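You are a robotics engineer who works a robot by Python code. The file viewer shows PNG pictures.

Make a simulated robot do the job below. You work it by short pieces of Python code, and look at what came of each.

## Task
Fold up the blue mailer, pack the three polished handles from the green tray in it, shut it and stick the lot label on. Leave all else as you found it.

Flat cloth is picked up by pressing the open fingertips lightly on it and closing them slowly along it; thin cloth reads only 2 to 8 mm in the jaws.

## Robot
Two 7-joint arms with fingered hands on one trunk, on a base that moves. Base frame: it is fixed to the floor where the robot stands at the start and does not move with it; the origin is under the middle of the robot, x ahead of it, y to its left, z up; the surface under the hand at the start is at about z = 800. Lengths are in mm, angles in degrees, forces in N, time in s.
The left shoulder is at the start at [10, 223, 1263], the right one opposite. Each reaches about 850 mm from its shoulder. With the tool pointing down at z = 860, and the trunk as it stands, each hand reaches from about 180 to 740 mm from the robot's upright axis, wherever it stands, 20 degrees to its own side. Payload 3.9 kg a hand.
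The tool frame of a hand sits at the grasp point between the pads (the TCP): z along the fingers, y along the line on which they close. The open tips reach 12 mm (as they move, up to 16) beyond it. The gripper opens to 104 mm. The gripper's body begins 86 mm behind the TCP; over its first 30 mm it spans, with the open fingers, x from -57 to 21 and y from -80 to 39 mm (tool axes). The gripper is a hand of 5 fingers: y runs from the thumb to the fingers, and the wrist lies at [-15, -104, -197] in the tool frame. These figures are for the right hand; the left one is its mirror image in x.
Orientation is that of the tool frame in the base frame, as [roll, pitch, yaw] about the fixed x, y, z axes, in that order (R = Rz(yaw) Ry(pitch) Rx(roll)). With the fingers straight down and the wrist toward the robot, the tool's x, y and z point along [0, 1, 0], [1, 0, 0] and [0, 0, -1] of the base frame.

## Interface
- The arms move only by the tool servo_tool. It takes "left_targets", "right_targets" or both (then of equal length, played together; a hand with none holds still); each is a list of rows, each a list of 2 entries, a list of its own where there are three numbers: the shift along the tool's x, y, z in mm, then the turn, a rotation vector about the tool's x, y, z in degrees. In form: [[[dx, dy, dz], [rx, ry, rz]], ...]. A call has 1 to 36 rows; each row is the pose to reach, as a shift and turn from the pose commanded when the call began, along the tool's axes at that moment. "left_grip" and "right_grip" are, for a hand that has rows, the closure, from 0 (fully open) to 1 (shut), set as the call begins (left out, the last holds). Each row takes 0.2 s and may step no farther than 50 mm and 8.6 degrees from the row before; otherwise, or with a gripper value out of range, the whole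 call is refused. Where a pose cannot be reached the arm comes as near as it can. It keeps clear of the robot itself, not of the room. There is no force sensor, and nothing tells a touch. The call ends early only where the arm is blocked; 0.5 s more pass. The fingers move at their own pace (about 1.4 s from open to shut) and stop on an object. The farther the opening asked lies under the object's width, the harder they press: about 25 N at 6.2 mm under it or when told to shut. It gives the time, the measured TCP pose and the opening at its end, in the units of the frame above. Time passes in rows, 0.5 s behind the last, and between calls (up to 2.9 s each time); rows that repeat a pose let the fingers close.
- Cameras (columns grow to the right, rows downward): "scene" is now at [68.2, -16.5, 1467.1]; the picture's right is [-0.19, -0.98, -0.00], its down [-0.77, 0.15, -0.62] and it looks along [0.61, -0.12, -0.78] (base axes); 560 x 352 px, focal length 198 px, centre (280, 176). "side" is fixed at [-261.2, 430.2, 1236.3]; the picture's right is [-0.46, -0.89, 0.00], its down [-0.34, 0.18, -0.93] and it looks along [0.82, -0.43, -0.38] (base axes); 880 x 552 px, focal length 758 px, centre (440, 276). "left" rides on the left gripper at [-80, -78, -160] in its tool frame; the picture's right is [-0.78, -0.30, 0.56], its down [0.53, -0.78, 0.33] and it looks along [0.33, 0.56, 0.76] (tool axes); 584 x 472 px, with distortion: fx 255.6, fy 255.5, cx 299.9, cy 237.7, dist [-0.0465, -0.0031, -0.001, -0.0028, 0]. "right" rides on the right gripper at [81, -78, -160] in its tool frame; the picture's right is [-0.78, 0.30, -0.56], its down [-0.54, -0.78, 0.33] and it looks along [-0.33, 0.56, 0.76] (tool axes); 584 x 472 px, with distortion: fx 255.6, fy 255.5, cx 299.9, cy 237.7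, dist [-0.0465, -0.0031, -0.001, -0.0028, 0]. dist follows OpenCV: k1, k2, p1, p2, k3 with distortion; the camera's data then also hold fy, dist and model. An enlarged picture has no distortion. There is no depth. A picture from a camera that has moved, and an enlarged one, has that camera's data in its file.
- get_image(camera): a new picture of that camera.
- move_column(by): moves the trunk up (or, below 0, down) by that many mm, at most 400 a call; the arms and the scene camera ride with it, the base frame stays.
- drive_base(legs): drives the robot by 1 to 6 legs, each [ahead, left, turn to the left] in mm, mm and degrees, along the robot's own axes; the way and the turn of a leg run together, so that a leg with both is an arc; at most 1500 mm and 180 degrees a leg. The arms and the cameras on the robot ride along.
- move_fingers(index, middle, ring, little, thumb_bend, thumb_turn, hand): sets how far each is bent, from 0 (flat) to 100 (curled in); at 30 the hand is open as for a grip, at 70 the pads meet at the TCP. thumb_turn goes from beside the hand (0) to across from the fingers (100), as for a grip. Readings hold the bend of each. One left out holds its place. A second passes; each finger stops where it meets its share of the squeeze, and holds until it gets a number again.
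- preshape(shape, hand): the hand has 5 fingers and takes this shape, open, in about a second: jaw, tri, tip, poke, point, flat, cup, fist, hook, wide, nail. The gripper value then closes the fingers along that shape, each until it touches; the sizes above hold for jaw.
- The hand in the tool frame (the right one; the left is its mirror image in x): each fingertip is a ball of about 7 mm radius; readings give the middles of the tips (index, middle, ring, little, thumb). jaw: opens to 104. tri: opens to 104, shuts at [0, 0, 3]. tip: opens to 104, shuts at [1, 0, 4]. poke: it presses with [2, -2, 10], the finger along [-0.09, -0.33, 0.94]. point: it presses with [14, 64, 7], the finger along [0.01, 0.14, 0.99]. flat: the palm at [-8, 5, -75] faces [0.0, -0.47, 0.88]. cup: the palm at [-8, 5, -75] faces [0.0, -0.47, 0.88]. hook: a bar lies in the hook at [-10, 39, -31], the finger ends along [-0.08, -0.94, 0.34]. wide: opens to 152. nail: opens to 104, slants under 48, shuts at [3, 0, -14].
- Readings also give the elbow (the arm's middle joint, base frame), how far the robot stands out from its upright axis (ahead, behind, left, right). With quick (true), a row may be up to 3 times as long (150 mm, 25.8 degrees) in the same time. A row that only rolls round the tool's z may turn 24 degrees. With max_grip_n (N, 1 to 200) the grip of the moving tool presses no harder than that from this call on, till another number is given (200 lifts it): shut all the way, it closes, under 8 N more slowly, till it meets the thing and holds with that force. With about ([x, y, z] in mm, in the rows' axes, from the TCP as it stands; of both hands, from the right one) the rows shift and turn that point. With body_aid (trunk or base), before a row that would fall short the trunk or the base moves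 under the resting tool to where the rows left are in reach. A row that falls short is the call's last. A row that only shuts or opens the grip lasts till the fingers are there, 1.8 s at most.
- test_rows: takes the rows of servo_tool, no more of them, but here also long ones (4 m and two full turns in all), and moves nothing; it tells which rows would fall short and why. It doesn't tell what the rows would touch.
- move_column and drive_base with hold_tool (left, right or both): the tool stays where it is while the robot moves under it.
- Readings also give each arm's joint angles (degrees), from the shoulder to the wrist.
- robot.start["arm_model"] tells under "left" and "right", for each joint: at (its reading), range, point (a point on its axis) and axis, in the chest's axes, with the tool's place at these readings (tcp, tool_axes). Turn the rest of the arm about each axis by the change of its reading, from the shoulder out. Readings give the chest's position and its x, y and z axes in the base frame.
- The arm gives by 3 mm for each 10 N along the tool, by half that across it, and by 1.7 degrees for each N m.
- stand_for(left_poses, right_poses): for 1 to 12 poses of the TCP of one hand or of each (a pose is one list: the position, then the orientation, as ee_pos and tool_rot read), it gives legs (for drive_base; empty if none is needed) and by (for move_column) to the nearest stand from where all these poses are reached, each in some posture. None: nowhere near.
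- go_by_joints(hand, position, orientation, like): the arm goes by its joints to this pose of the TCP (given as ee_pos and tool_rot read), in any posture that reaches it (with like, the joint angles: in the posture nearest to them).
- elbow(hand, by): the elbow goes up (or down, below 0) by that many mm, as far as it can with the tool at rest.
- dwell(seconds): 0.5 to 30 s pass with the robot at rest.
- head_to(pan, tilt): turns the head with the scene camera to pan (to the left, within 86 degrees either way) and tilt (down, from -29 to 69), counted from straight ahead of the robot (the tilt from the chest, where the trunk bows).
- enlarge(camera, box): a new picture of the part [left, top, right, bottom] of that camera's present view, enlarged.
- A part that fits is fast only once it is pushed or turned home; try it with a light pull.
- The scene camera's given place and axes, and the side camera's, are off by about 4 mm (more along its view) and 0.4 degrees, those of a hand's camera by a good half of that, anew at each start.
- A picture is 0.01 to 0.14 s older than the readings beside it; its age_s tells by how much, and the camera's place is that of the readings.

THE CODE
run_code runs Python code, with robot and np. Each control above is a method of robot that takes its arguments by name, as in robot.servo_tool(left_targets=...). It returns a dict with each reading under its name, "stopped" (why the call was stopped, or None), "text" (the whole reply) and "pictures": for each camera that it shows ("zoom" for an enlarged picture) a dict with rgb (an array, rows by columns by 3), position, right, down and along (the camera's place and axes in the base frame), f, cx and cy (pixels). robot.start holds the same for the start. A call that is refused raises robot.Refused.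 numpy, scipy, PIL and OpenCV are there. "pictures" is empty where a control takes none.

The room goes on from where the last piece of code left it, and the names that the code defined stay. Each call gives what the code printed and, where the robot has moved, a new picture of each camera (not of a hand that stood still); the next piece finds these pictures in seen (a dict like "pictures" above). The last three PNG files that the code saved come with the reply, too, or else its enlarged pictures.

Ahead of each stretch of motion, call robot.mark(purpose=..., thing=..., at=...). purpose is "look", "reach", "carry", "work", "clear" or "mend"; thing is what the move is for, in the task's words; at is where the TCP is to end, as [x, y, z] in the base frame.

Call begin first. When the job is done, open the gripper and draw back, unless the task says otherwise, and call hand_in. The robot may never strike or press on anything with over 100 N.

Request:
begin()

```text
The code runs in /workdir/runs/start0.
clock: 0.0
left_ee_pos: [499.4, 10.2, 1042.9]
left_tool_rot: [-179.9, -0.1, 90.0]
left_finger_gap: 103.1
left_shape: jaw
left_bend: [30.0, 30.0, 30.0, 30.0, 30.0, 97.0]
left_fingertips: [[-6.4, 58.3, 3.5], [11.0, 59.0, 3.5], [28.0, 60.7, 0.4], [42.9, 56.8, -18.6], [0.3, -59.0, 1.8]]
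left_joint angles: [61.8, 14.2, -59.6, 101.2, 28.8, -100.9, 62.1]
left_elbow: [300.2, 286.8, 1121.7]
right_ee_pos: [486.2, -359.1, 1042.4]
right_tool_rot: [-179.9, -0.2, 89.9]
right_finger_gap: 103.7
right_shape: jaw
right_bend: [30.0, 30.0, 30.0, 30.0, 30.0, 97.0]
right_fingertips: [[6.6, 58.6, 2.9], [-11.2, 59.7, 4.2], [-28.5, 58.6, -0.4], [-42.9, 57.4, -19.3], [0.1, -59.2, 2.0]]
right_joint angles: [30.5, 22.7, 10.7, 108.7, 24.3, -104.8, -2.3]
right_elbow: [179.1, -349.5, 1013.1]
trunk travel left (down, up): [-377.0, 14.0]
robot x, y, heading: [-2.4, 3.4, -0.1]
stands out: [576.0, 312.0, 353.0, 423.0]
chest position: [-27.7, -1.4, 1263.9]
chest axes: [[1.0, 0.0, -0.0029], [0.0, 1.0, 0.0011], [0.0029, -0.0011, 1.0]]
head pan, tilt: [-11.2, 51.2]
at 0 s; pictures: scene, right, left, side
```

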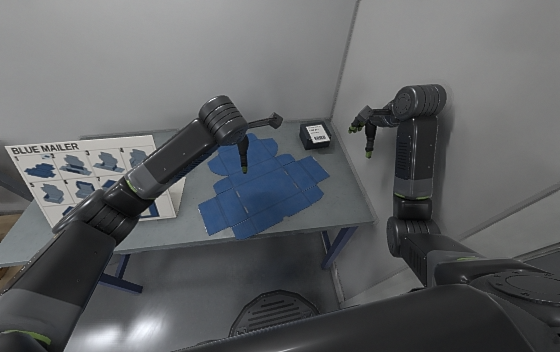

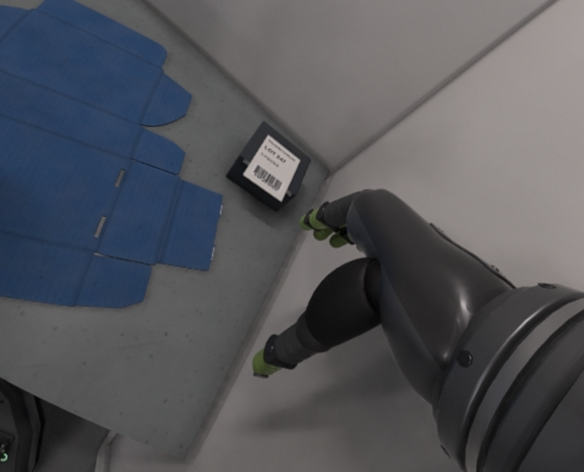

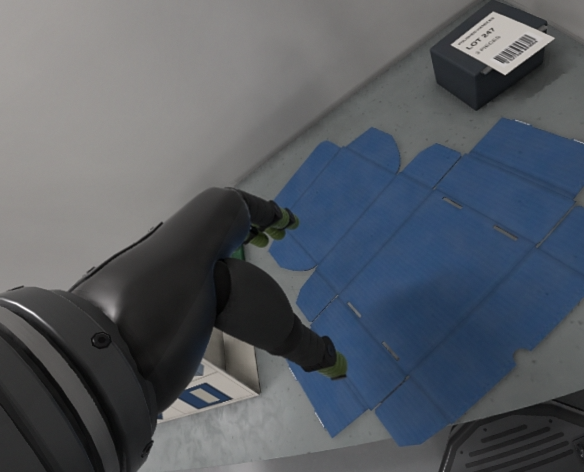

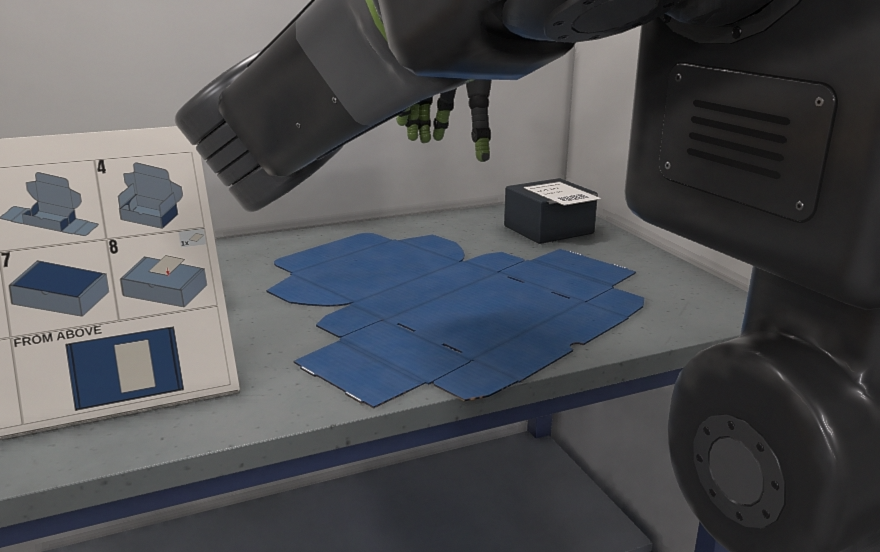

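```python
from PIL import Image
import cv2, json
print(robot.start.keys())
for k,v in robot.start['pictures'].items():
    print(k,{a:b for a,b in v.items() if a!='rgb'})
print(robot.start['arm_model'])
def sv(p,n):
    Image.fromarray(np.asarray(p['rgb']).astype(np.uint8)).save(n)
r=robot.enlarge(camera='scene',box=[0,130,190,240]); sv(r['pictures']['zoom'],'a.png')
r=robot.enlarge(camera='side',box=[0,120,250,440]); sv(r['pictures']['zoom'],'b.png')
r=robot.enlarge(camera='side',box=[250,200,660,420]); sv(r['pictures']['zoom'],'c.png')
print(r['text'])
```

```text
dict_keys(['stopped', 'text', 'clock', 'left_ee_pos', 'left_tool_rot', 'left_finger_gap', 'left_shape', 'left_bend', 'left_fingertips', 'left_joint angles', 'left_elbow', 'right_ee_pos', 'right_tool_rot', 'right_finger_gap', 'right_shape', 'right_bend', 'right_fingertips', 'right_joint angles', 'right_elbow', 'trunk travel left (down, up)', 'robot x, y, heading', 'stands out', 'chest position', 'chest axes', 'head pan, tilt', 'pictures', 'arm_model'])
scene {'position': array([  68.2,  -16.5, 1467.1]), 'right': array([-1.939e-01, -9.810e-01, -5.000e-04]), 'down': array([-0.7659,  0.1517, -0.6248]), 'along': array([ 0.613 , -0.1207, -0.7808]), 'f': 198.4, 'cx': 280.0, 'cy': 176.0, 'age_s': 0.029}
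right {'position': array([ 408.2, -278. , 1200.7]), 'right': array([ 0.297 , -0.7767,  0.5554]), 'down': array([-0.7765, -0.535 , -0.3329]), 'along': array([ 0.5558, -0.3324, -0.762 ]), 'f': 255.6, 'cx': 299.9, 'cy': 237.7, 'fy': 255.5, 'dist': array([-0.0465, -0.0031, -0.001 , -0.0028,  0.    ]), 'model': 'radial', 'age_s': 0.043}
left {'position': array([ 422.8,  -69.9, 1201.1]), 'right': array([-0.2965, -0.7749, -0.5581]), 'down': array([-0.7768,  0.5357, -0.3311]), 'along': array([ 0.5556,  0.3354, -0.7608]), 'f': 255.6, 'cx': 299.9, 'cy': 237.7, 'fy': 255.5, 'dist': array([-0.0465, -0.0031, -0.001 , -0.0028,  0.    ]), 'model': 'radial', 'age_s': 0.026}
side {'position': array([-261.2,  430.2, 1236.3]), 'right': array([-0.4625, -0.8866,  0.    ]), 'down': array([-0.3367,  0.1756, -0.9251]), 'along': array([ 0.8202, -0.4278, -0.3797]), 'f': 758.3, 'cx': 440.0, 'cy': 276.0, 'age_s': 0.023}
{'left': {'at': [61.79, 14.23, -59.6, 101.22, 28.82, -100.93, 62.14], 'range': [[-66.0, 170.0], [-23.0, 147.0], [-147.0, 147.0], [2.0, 144.0], [-164.0, 164.0], [-115.0, 115.0], [-172.0, 172.0]], 'point': [[38.0, 154.9, 0.5], [38.0, 224.4, 0.4], [122.0, 248.6, -44.5], [326.6, 288.1, -142.4], [369.3, 205.7, -108.5], [420.9, 27.3, -20.1], [454.2, 27.3, -64.0]], 'axis': [[0.0, -1.0, 0.0011], [0.4713, 0.001, 0.882], [-0.8549, -0.2453, 0.4571], [-0.2968, -0.4914, -0.8188], [-0.251, 0.8675, -0.4295], [-0.7042, -0.4681, -0.5339], [-0.6045, 0.0009, 0.7966]], 'slides': [False, False, False, False, False, False, False], 'tcp': [526.0, 12.1, -217.0], 'tool_axes': [[-0.0002, 1.0, -0.0012], [1.0, 0.0002, 0.0034], [0.0034, -0.0012, -1.0]]}, 'right': {'at': [30.53, 22.67, 10.75, 108.74, 24.28, -104.81, -2.32], 'range': [[-66.0, 170.0], [-23.0, 147.0], [-147.0, 147.0], [2.0, 144.0], [-164.0, 164.0],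 [-115.0, 115.0], [-172.0, 172.0]], 'point': [[38.0, -152.1, 0.8], [38.0, -221.7, 0.9], [84.2, -259.6, -77.1], [208.1, -351.6, -247.9], [281.8, -363.8, -183.1], [408.2, -371.6, -21.1], [441.5, -371.7, -65.0]], 'axis': [[0.0, -1.0, 0.0011], [-0.8606, -0.0006, -0.5093], [0.4699, -0.3863, -0.7937], [-0.3533, -0.9063, 0.2319], [0.615, -0.0382, 0.7876], [-0.0322, -0.9992, -0.0233], [0.6045, -0.0009, -0.7966]], 'slides': [False, False, False, False, False, False, False], 'tcp': [513.3, -356.8, -218.1], 'tool_axes': [[0.0, 1.0, -0.0011], [1.0, 0.0, 0.0033], [0.0033, -0.0011, -1.0]]}}
2.15 times; it has an f, cx and cy of its own
at 0 s; pictures: a.png, b.png, c.png
```

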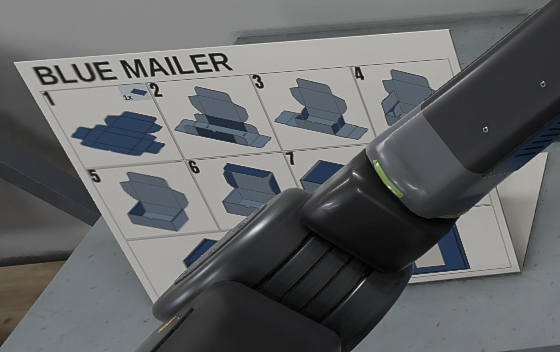

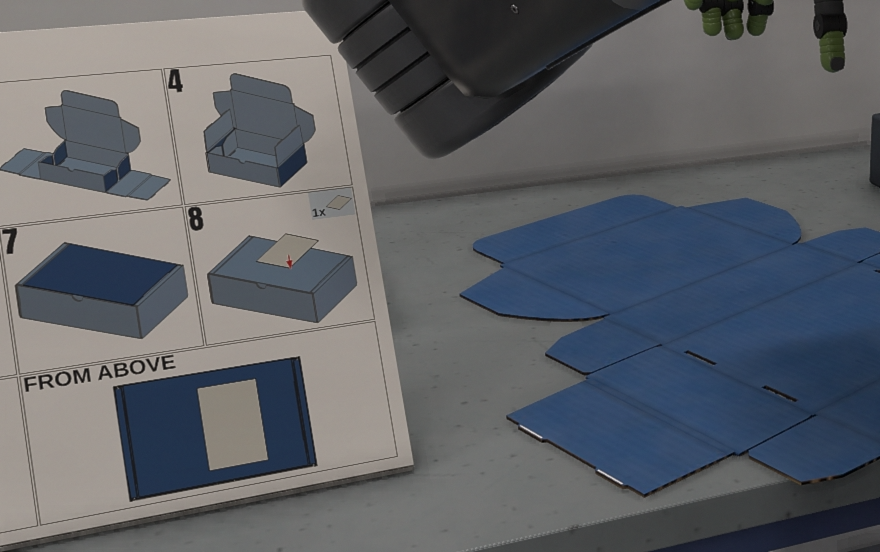

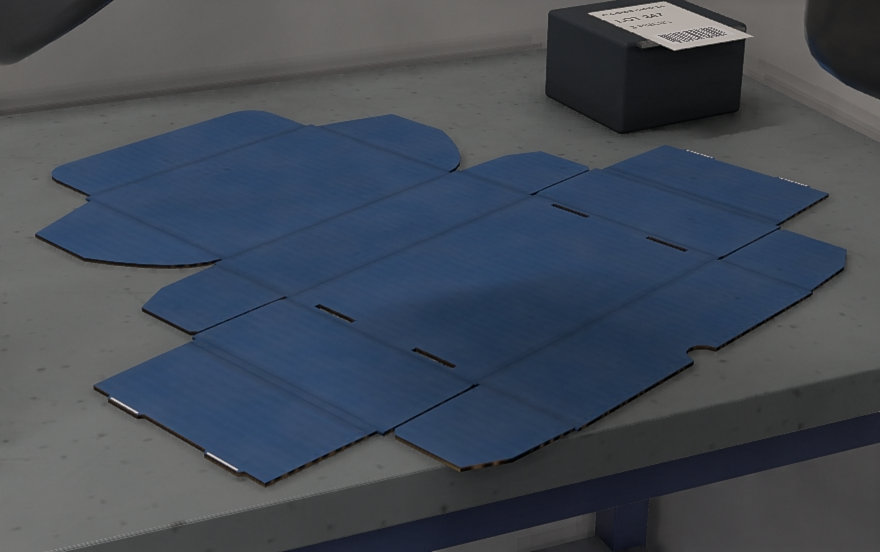

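```python
r=robot.enlarge(camera='scene',box=[10,145,105,205]); sv(r['pictures']['zoom'],'a.png')
r=robot.enlarge(camera='scene',box=[75,140,170,200]); sv(r['pictures']['zoom'],'b.png')
r=robot.enlarge(camera='side',box=[0,150,220,290]); sv(r['pictures']['zoom'],'c.png')
```

```text
at 0 s; pictures: a.png, b.png, c.png
```

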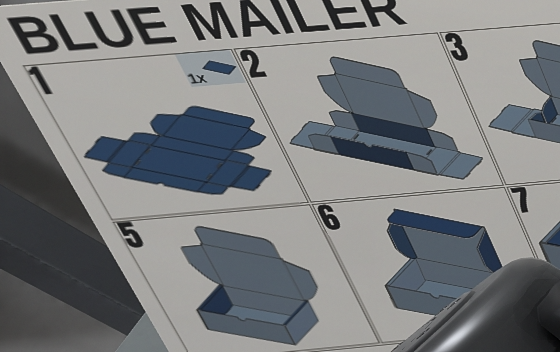

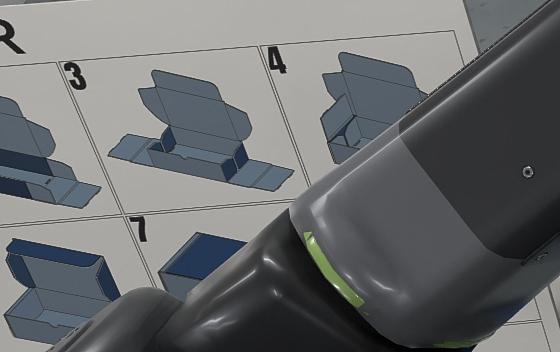

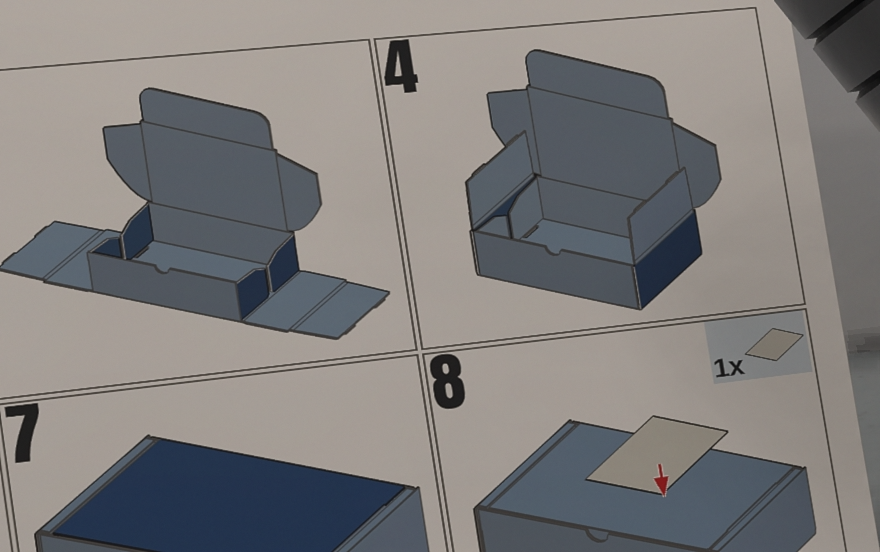

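```python
r=robot.enlarge(camera='scene',box=[180,110,350,250]); sv(r['pictures']['zoom'],'a.png')
r=robot.enlarge(camera='right',box=[200,100,340,230]); sv(r['pictures']['zoom'],'b.png')
r=robot.enlarge(camera='left',box=[140,200,340,440]); sv(r['pictures']['zoom'],'c.png')
```

```text
at 0 s; pictures: a.png, b.png, c.png
```

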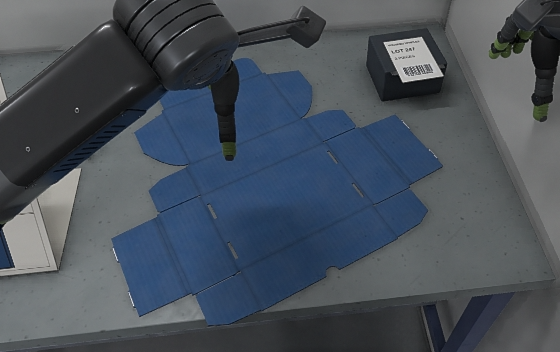

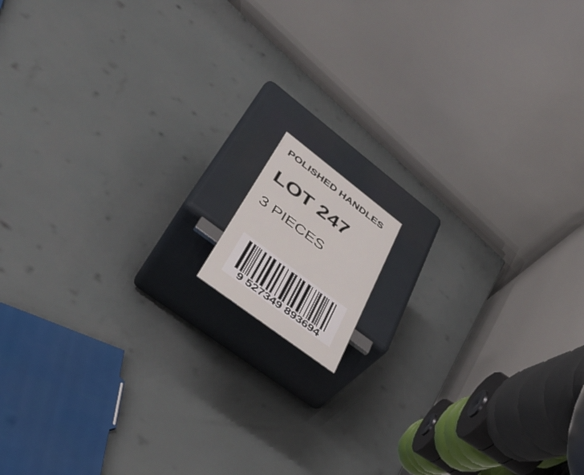

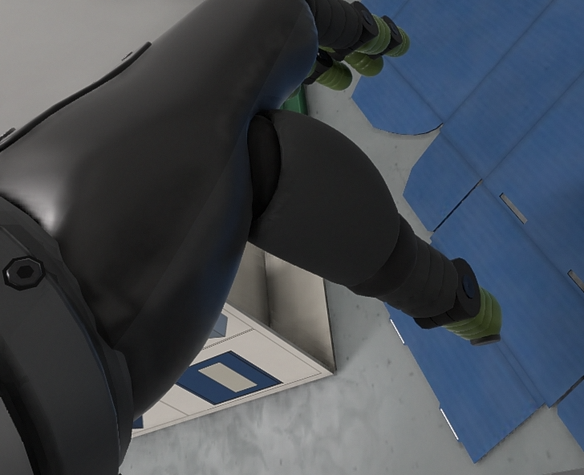

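```python
from scipy.spatial.transform import Rotation as Rot
def ray(p,u,v):
    fx=p['f']; fy=p.get('fy',fx)
    if p.get('dist') is not None and np.any(p['dist']):
        K=np.array([[fx,0,p['cx']],[0,fy,p['cy']],[0,0,1.]])
        x,y=cv2.undistortPoints(np.array([[[u,v]]],float),K,np.array(p['dist'],float))[0,0]
    else: x=(u-p['cx'])/fx; y=(v-p['cy'])/fy
    d=np.array(p['along'])+x*np.array(p['right'])+y*np.array(p['down'])
    return np.array(p['position'],float),d/np.linalg.norm(d)
def onz(p,u,v,z):
    o,d=ray(p,u,v); return o+d*(z-o[2])/d[2]
def proj(p,P):
    P=np.asarray(P,float); q=P-np.array(p['position'])
    z=q@np.array(p['along']); x=q@np.array(p['right'])/z; y=q@np.array(p['down'])/z
    if p.get('dist') is not None:
        k1,k2,p1,p2,k3=p['dist']; r2=x*x+y*y; s=1+k1*r2+k2*r2**2+k3*r2**3
        x,y=x*s+2*p1*x*y+p2*(r2+2*x*x), y*s+p1*(r2+2*y*y)+2*p2*x*y
    return np.stack([p['cx']+p['f']*x,p['cy']+p.get('fy',p['f'])*y],-1)
def tri(*obs):
    A=np.zeros((3,3));b=np.zeros(3);rs=[]
    for p,u,v in obs:
        o,d=ray(p,u,v); M=np.eye(3)-np.outer(d,d); A+=M;b+=M@o; rs.append((o,M))
    X=np.linalg.solve(A,b)
    return X.round(1),[round(float(np.linalg.norm(M@(X-o))),1) for o,M in rs]
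def ortho(p,z,xr,yr,s=1.5,grid=50):
    xs=np.arange(xr[1],xr[0],-1/s); ys=np.arange(yr[1],yr[0],-1/s)
    X,Y=np.meshgrid(xs,ys,indexing='ij'); P=np.stack([X,Y,np.full_like(X,z)],-1)
    uv=proj(p,P).astype(np.float32)
    im=cv2.remap(np.asarray(p['rgb']).astype(np.uint8),uv[...,0]-0.5,uv[...,1]-0.5,cv2.INTER_CUBIC)
    im=np.ascontiguousarray((255*(im/255.)**0.7).astype(np.uint8))
    if grid:
        for x in range(int(np.ceil(xr[0]/grid))*grid,int(xr[1]),grid):
            r=int(round((xr[1]-x)*s)); cv2.line(im,(0,r),(10,r),(255,255,0),1); cv2.putText(im,str(x),(12,r+4),0,0.4,(255,255,0),1)
            for y in range(int(np.ceil(yr[0]/grid))*grid,int(yr[1]),grid):
                c=int(round((yr[1]-y)*s)); cv2.drawMarker(im,(c,r),(255,255,0),cv2.MARKER_CROSS,5,1)
        for y in range(int(np.ceil(yr[0]/grid))*grid,int(yr[1]),grid):
            c=int(round((yr[1]-y)*s)); cv2.putText(im,str(y),(c-12,12),0,0.4,(255,255,0),1)
    return im
def zoom(cam,box,n=None,g=0.75):
    p=robot.enlarge(camera=cam,box=[int(b) for b in box])['pictures']['zoom']
    if n: Image.fromarray((255*(np.asarray(p['rgb'])/255.)**g).astype(np.uint8)).save(n)
    return p
S0=robot.start['pictures']
zs=zoom('scene',[180,110,350,250]); zd=zoom('side',[250,200,660,420]); zl=zoom('left',[250,90,584,460]); zr=zoom('right',[0,0,250,320])
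for n,p in (('a.png',zs),('b.png',zd),('c.png',S0['left'])):
    Image.fromarray(ortho(p,803,(270,780),(-320,200),1.7)).save(n)
print({a:b for a,b in zs.items() if a!='rgb'})
```

```text
{'position': array([  68.2,  -16.5, 1467.1]), 'right': array([-1.939e-01, -9.810e-01, -5.000e-04]), 'down': array([-0.7659,  0.1517, -0.6248]), 'along': array([ 0.613 , -0.1207, -0.7808]), 'f': 498.8, 'cx': 317.7, 'cy': 165.9, 'age_s': 0.029}
at 0 s; pictures: a.png, b.png, c.png
```

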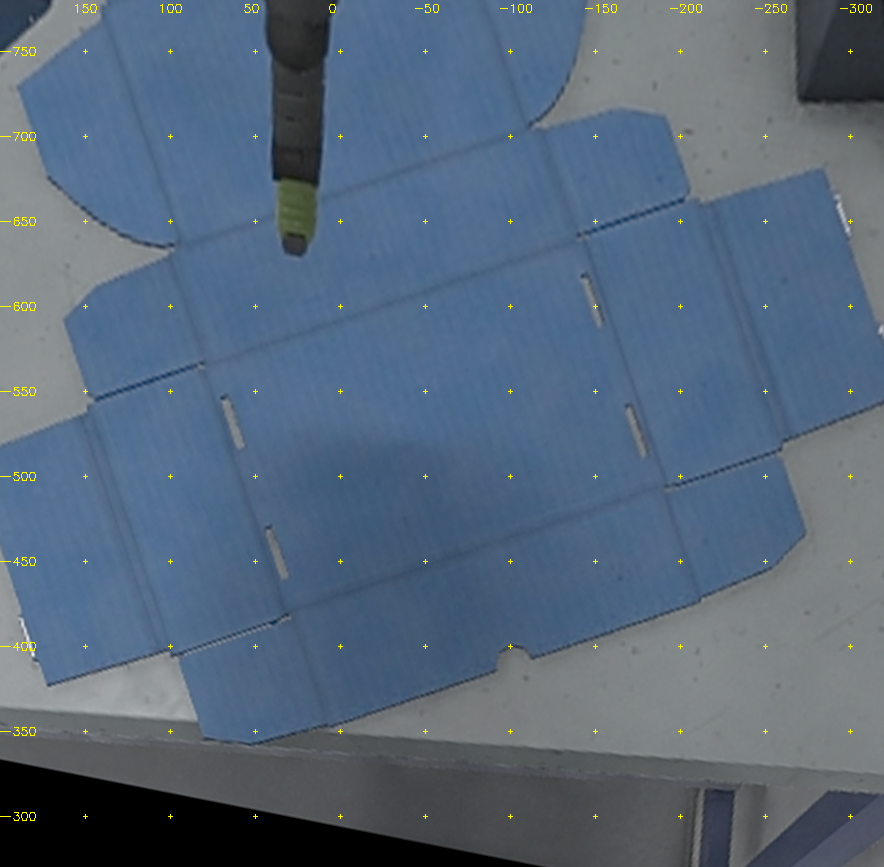

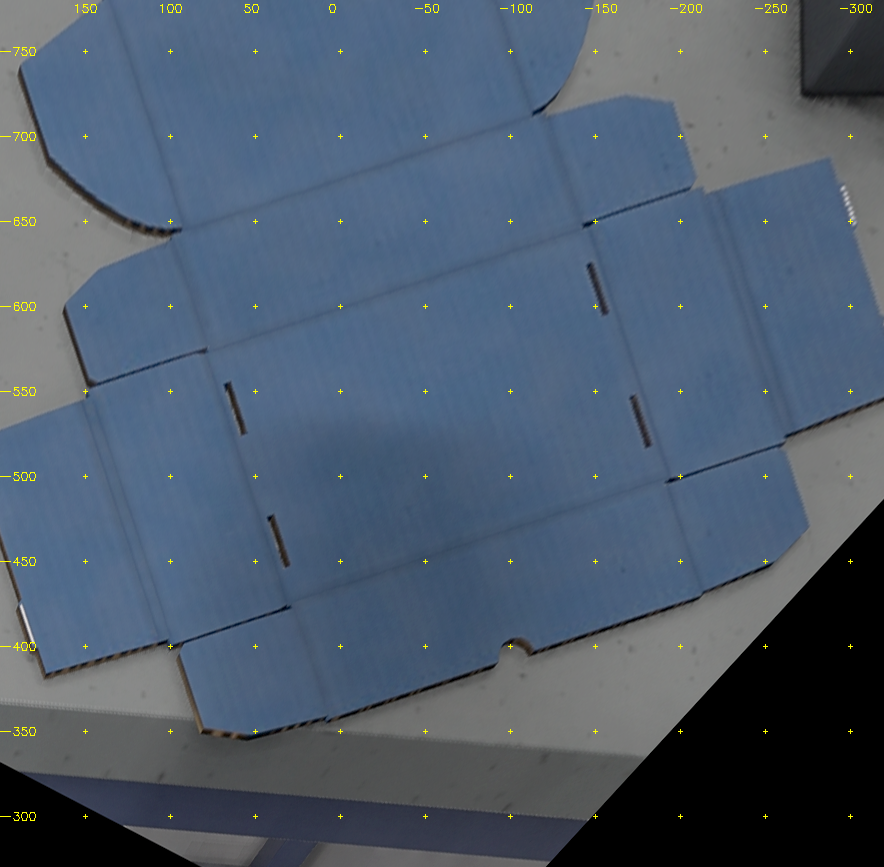

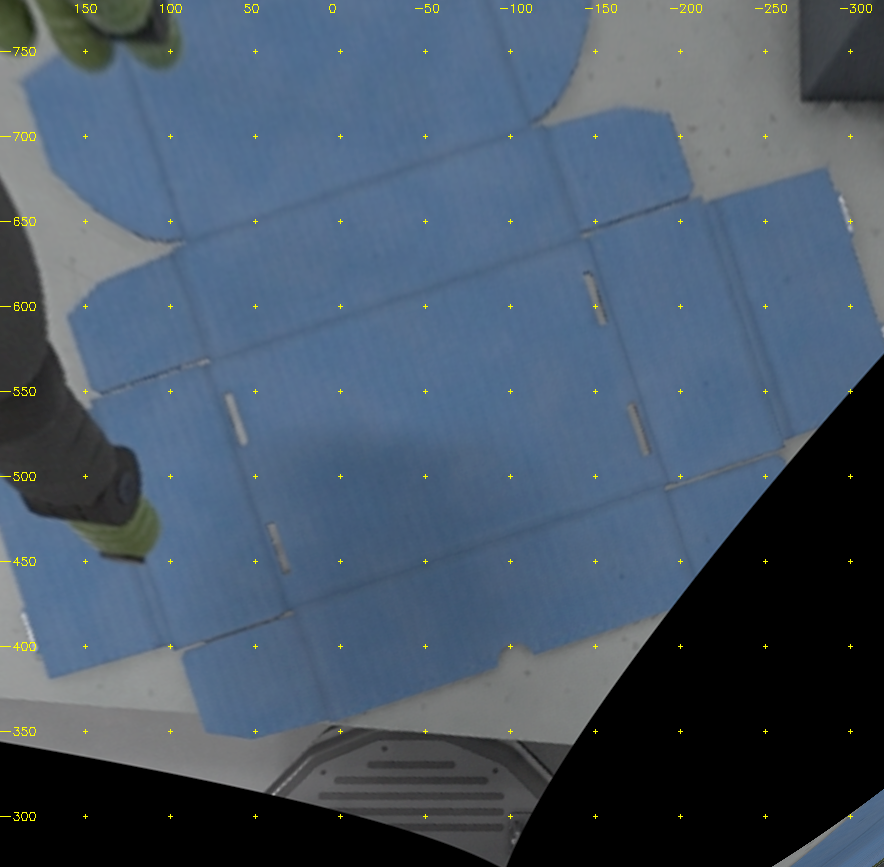

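```python
zs2=zoom('scene',[150,90,400,260]);
Image.fromarray(ortho(zs2,800,(250,1050),(-550,350),1.0,100)).save('a.png')
Image.fromarray(ortho(S0['right'],800,(250,1050),(-550,350),1.0,100)).save('b.png')
Image.fromarray(ortho(S0['scene'],800,(200,1200),(-600,900),0.7,100)).save('c.png')
```

```text
at 0 s; pictures: a.png, b.png, c.png
```

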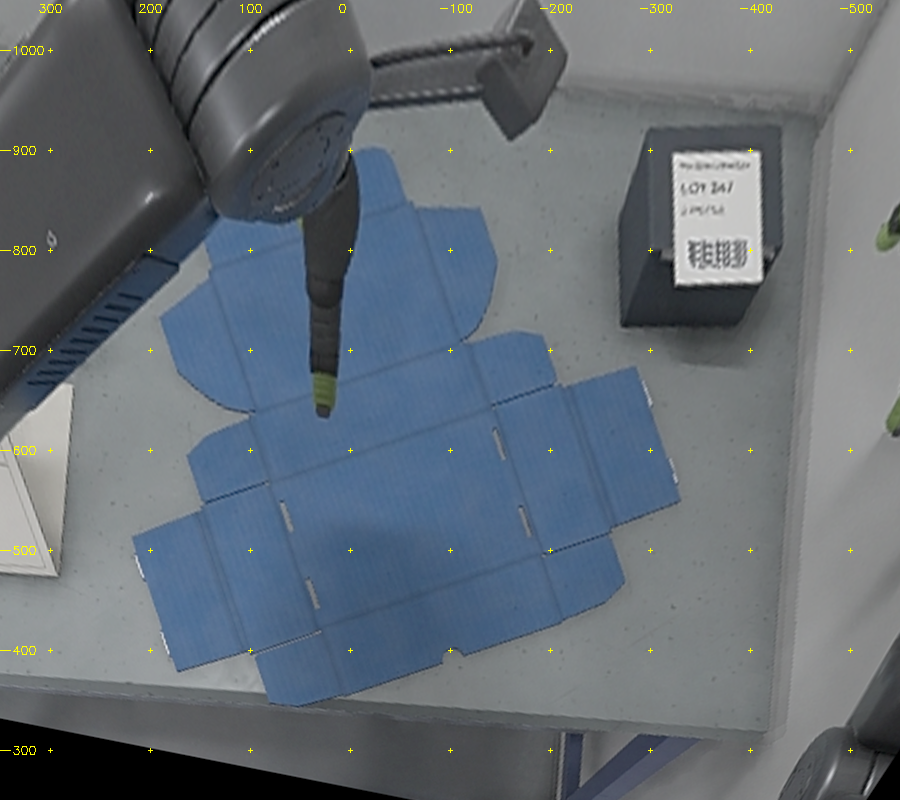

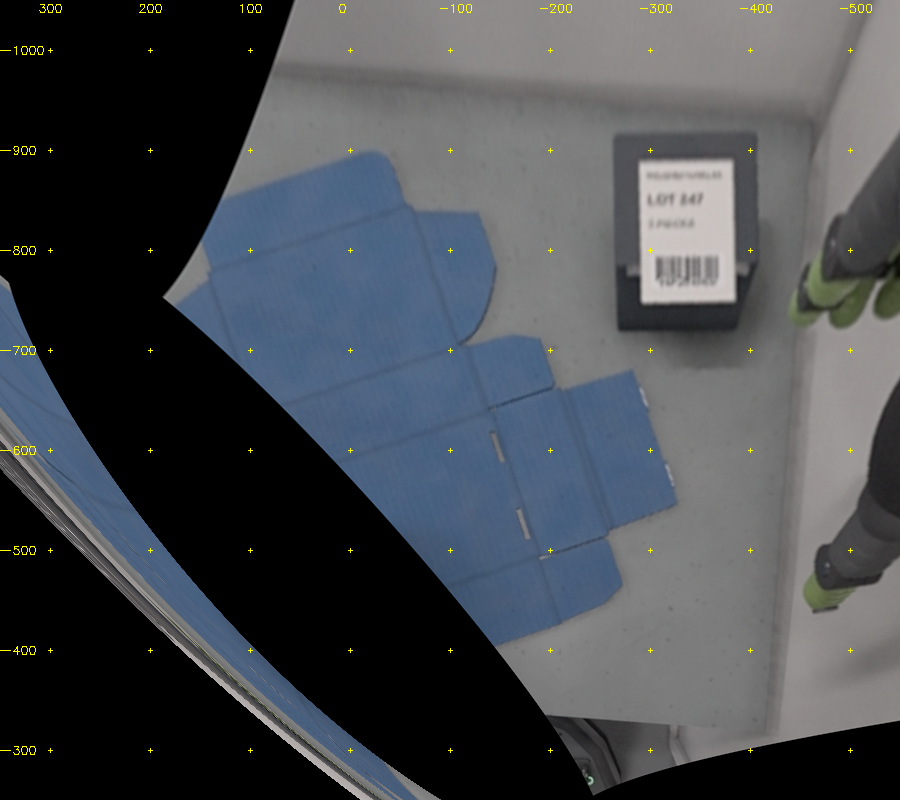

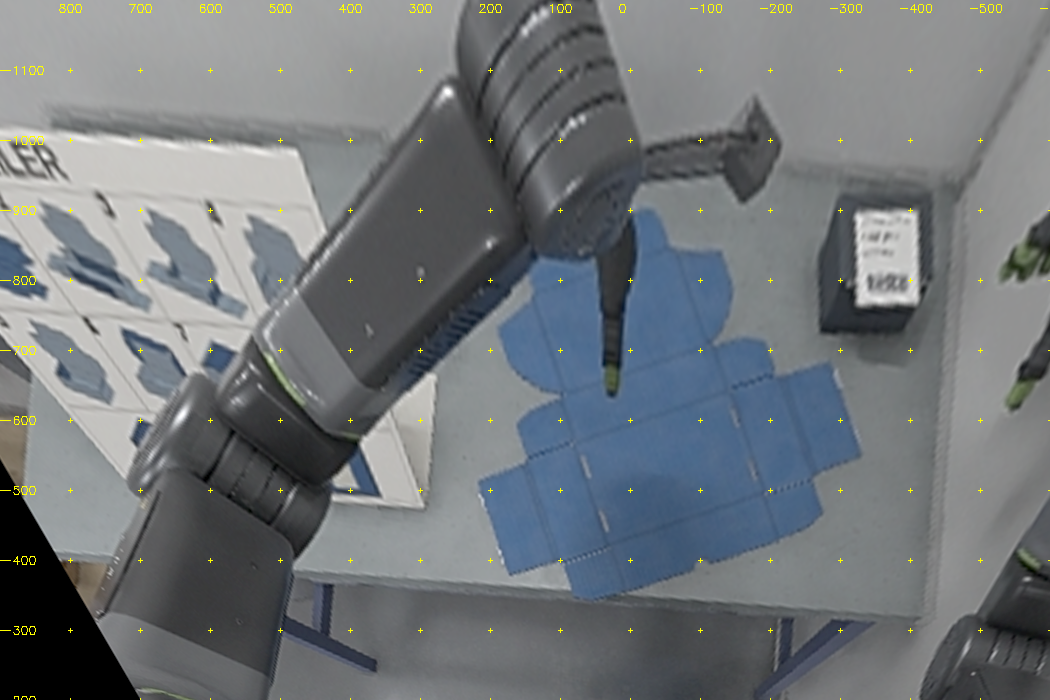

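```python
def BF(cx,cy,th,z0=800.):
    c,s=np.cos(np.radians(th)),np.sin(np.radians(th))
    return dict(o=np.array([cx,cy,z0]),R=np.array([[c,-s,0],[s,c,0],[0,0,1.]]),th=th)
def b2w(B,p): return B['o']+np.asarray(p,float)@B['R'].T
def w2b(B,P): return (np.asarray(P,float)-B['o'])@B['R']
def orthoB(p,B,z,ar,br,s=1.5,grid=50,g=0.7):
    xs=np.arange(ar[1],ar[0],-1/s); ys=np.arange(br[1],br[0],-1/s)
    X,Y=np.meshgrid(xs,ys,indexing='ij'); P=b2w(B,np.stack([X,Y,np.full_like(X,z)],-1))
    uv=proj(p,P).astype(np.float32)
    im=cv2.remap(np.asarray(p['rgb']).astype(np.uint8),uv[...,0]-0.5,uv[...,1]-0.5,cv2.INTER_CUBIC)
    im=np.ascontiguousarray((255*(im/255.)**g).astype(np.uint8))
    if grid:
        for x in range(int(np.ceil(ar[0]/grid))*grid,int(ar[1]),grid):
            r=int(round((ar[1]-x)*s)); cv2.putText(im,str(x),(2,r+4),0,0.4,(255,255,0),1)
            for y in range(int(np.ceil(br[0]/grid))*grid,int(br[1]),grid):
                c=int(round((br[1]-y)*s)); cv2.drawMarker(im,(c,r),(255,255,0),cv2.MARKER_CROSS,5,1)
        for y in range(int(np.ceil(br[0]/grid))*grid,int(br[1]),grid):
            c=int(round((br[1]-y)*s)); cv2.putText(im,str(y),(c-12,12),0,0.4,(255,255,0),1)
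    return im
B0=BF(532,-59,18.4)
zl=zoom('left',[260,80,584,460])
Image.fromarray(orthoB(zl,B0,3,(-170,400),(-290,290),1.8)).save('a.png')
Image.fromarray(orthoB(zs,B0,3,(-170,400),(-290,290),1.8)).save('b.png')
Image.fromarray(orthoB(zd,B0,3,(-170,400),(-290,290),1.8)).save('c.png')
print('wall floor',onz(S0['scene'],333,285,0),onz(S0['scene'],342,305,0))
print('board corner',tri((S0['scene'],176,218),(S0['side'],240,389)),tri((S0['scene'],152,135),(S0['side'],178,126)))
print('tray',onz(S0['left'],240,253,820))
print(robot.test_rows(right_targets=[[[200,0,150],[0,0,-45]]])['text'])
```

```text
wall floor [ 251.4516534  -407.24737807    0.        ] [ 135.44628455 -422.60482382    0.        ]
board corner (array([466.9, 291.4, 811.7]), [2.5, 2.5]) (array([ 635.8,  291.6, 1061.6]), [7.5, 7.5])
tray [762.10149067 252.27675529 820.        ]
every row is in reach
right fingertips at the last pose, as now bent (base frame): [[522.0, -113.0, 890.0], [535.0, -124.0, 889.0], [547.0, -136.0, 893.0], [556.0, -148.0, 912.0], [444.0, -200.0, 891.0]]
at 0 s; pictures: scene, side, a.png, b.png, c.png
```

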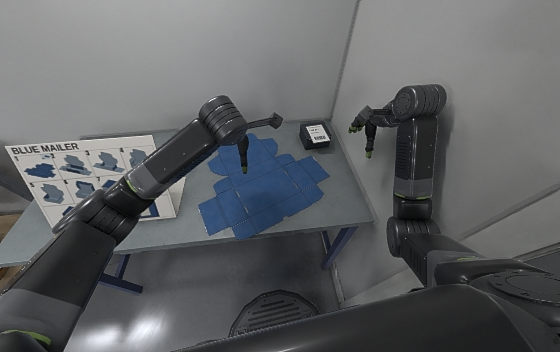

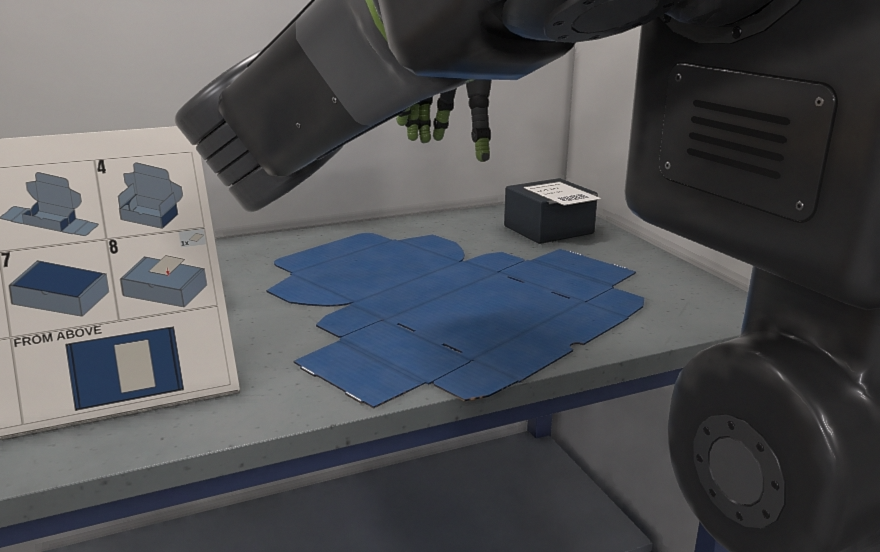

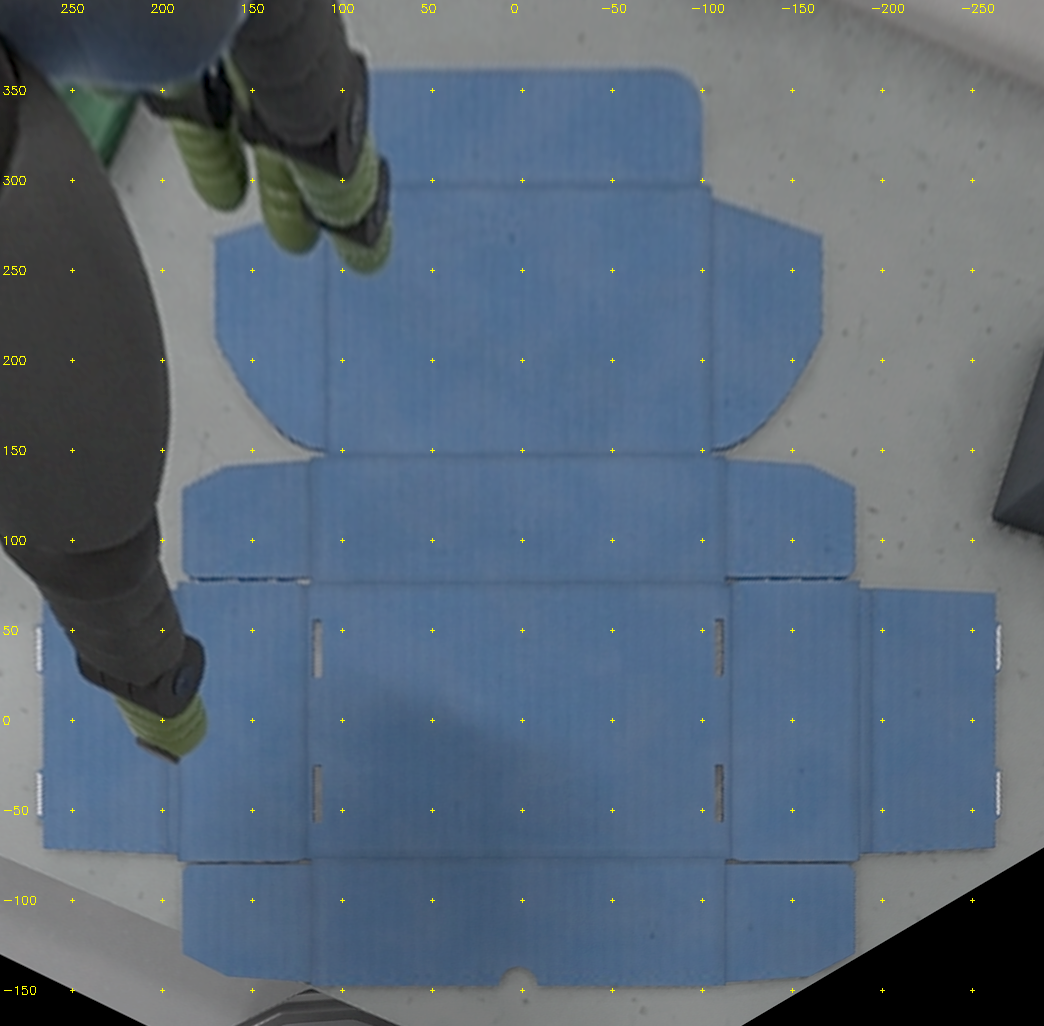

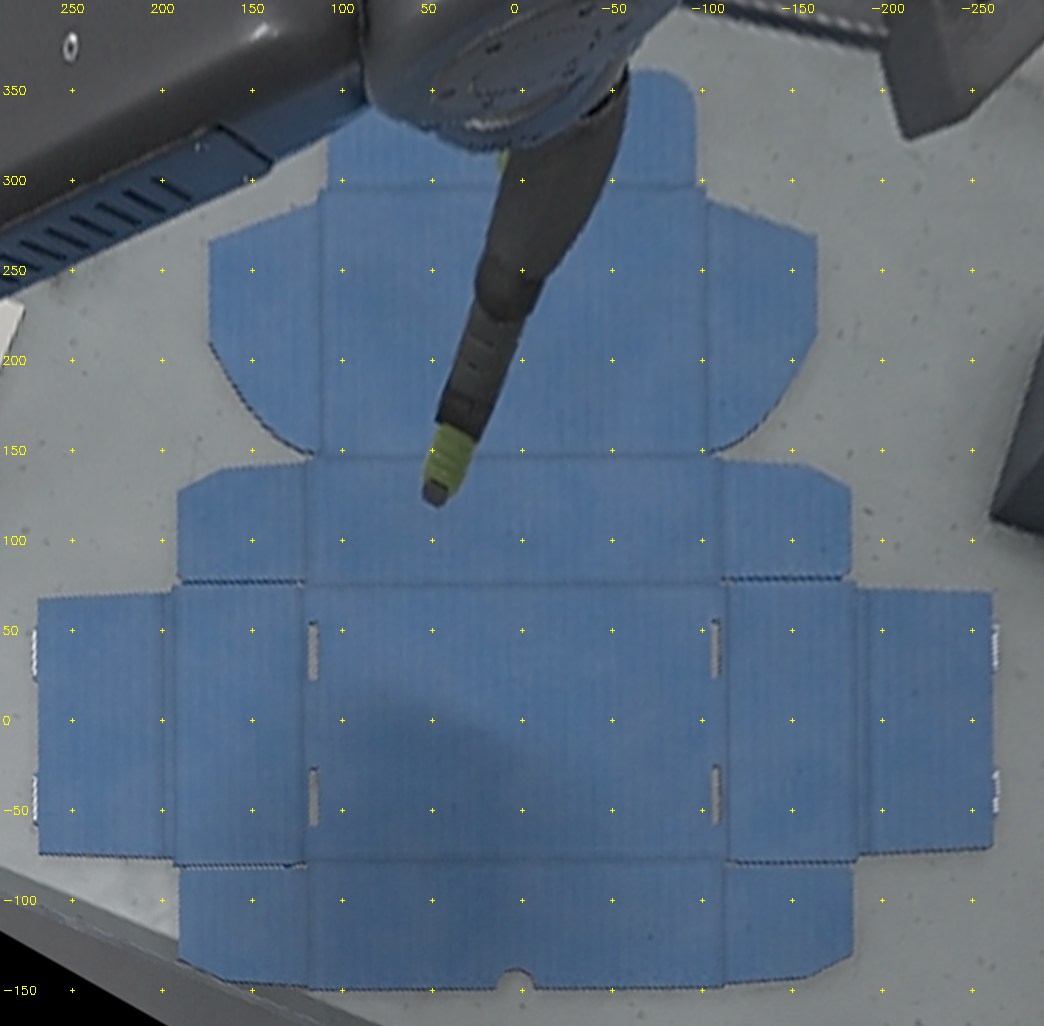

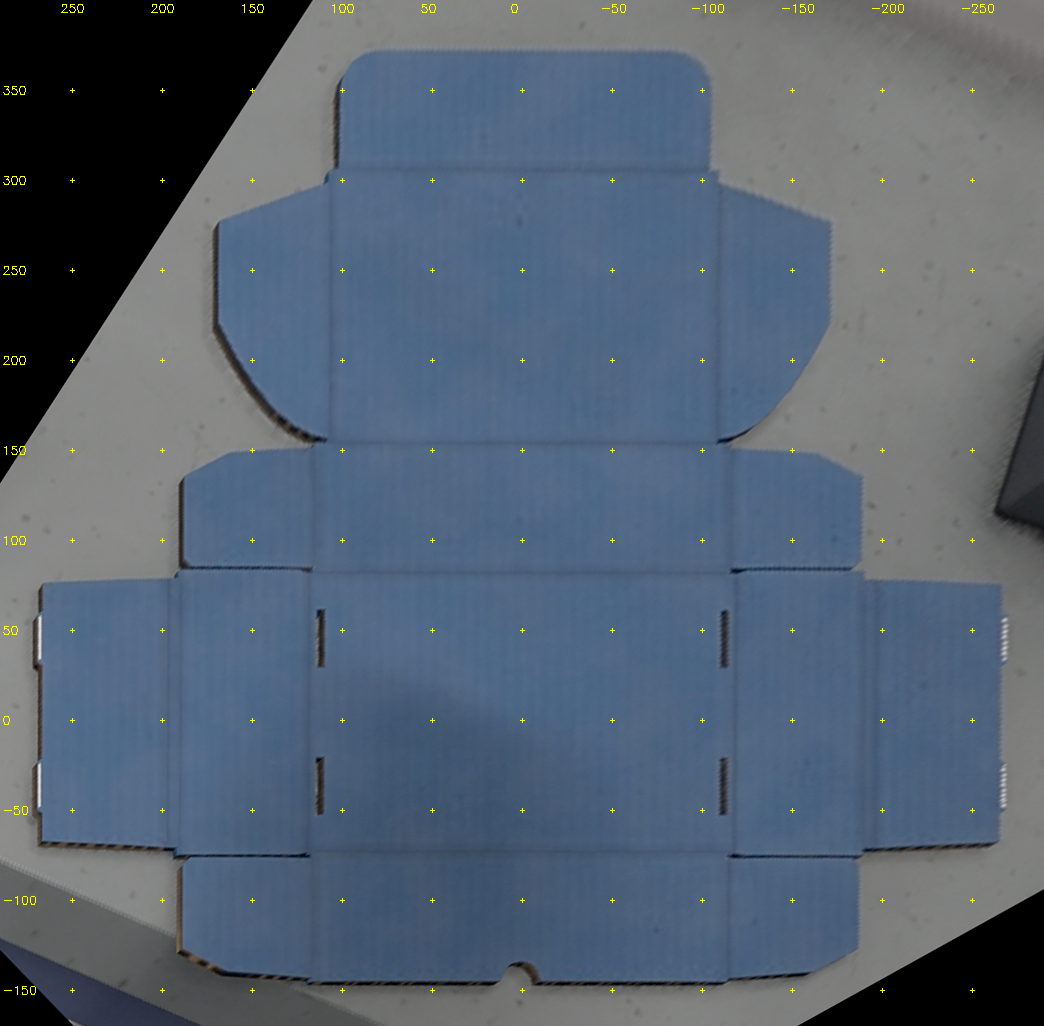

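```python
zoom('side',[380,70,520,170],'a.png',0.6); zoom('scene',[335,75,455,175],'b.png',0.6); zoom('right',[230,170,450,400],'c.png',0.6)
AM=robot.start['arm_model']
def Rm(rpy): return Rot.from_euler('xyz',rpy,degrees=True).as_matrix()
def rpy(R): return Rot.from_matrix(R).as_euler('xyz',degrees=True)
def rv(v): return Rot.from_rotvec(np.radians(np.asarray(v,float))).as_matrix()
ST=dict(robot.start)
def fk(h,q,st=None):
    st=st or ST; m=AM[h]; R=np.eye(3); t=np.zeros(3); pts=[]; axs=[]
    for i in range(7):
        p=np.array(m['point'][i]); a=np.array(m['axis'][i]); a=a/np.linalg.norm(a)
        pts.append(R@p+t); axs.append(R@a)
        Ri=rv(a*(q[i]-m['at'][i])); t=t+R@(p-Ri@p); R=R@Ri
    C=np.array(st['chest axes']).T; c=np.array(st['chest position'])
    return C@(R@np.array(m['tcp'])+t)+c, C@R@np.array(m['tool_axes']).T, np.array(pts)@C.T+c, np.array(axs)@C.T
for h in ('left','right'):
    p,R,pts,axs=fk(h,ST[h+'_joint angles']); print(h,p.round(1),rpy(R).round(1)); print(pts.round(0))
```

```text
left [ 497.8   10.7 1045.5] [179.9   0.   90. ]
[[  10.  153. 1264.]
 [  10.  223. 1264.]
 [  94.  247. 1219.]
 [ 299.  287. 1121.]
 [ 341.  204. 1155.]
 [ 393.   26. 1243.]
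 [ 426.   26. 1199.]]
right [ 484.9 -357.9 1043.5] [-179.9    0.    90. ]
[[  10. -154. 1264.]
 [  10. -223. 1264.]
 [  56. -261. 1186.]
 [ 180. -353. 1015.]
 [ 254. -365. 1079.]
 [ 381. -373. 1241.]
 [ 414. -373. 1197.]]
at 0 s; pictures: a.png, b.png, c.png
```

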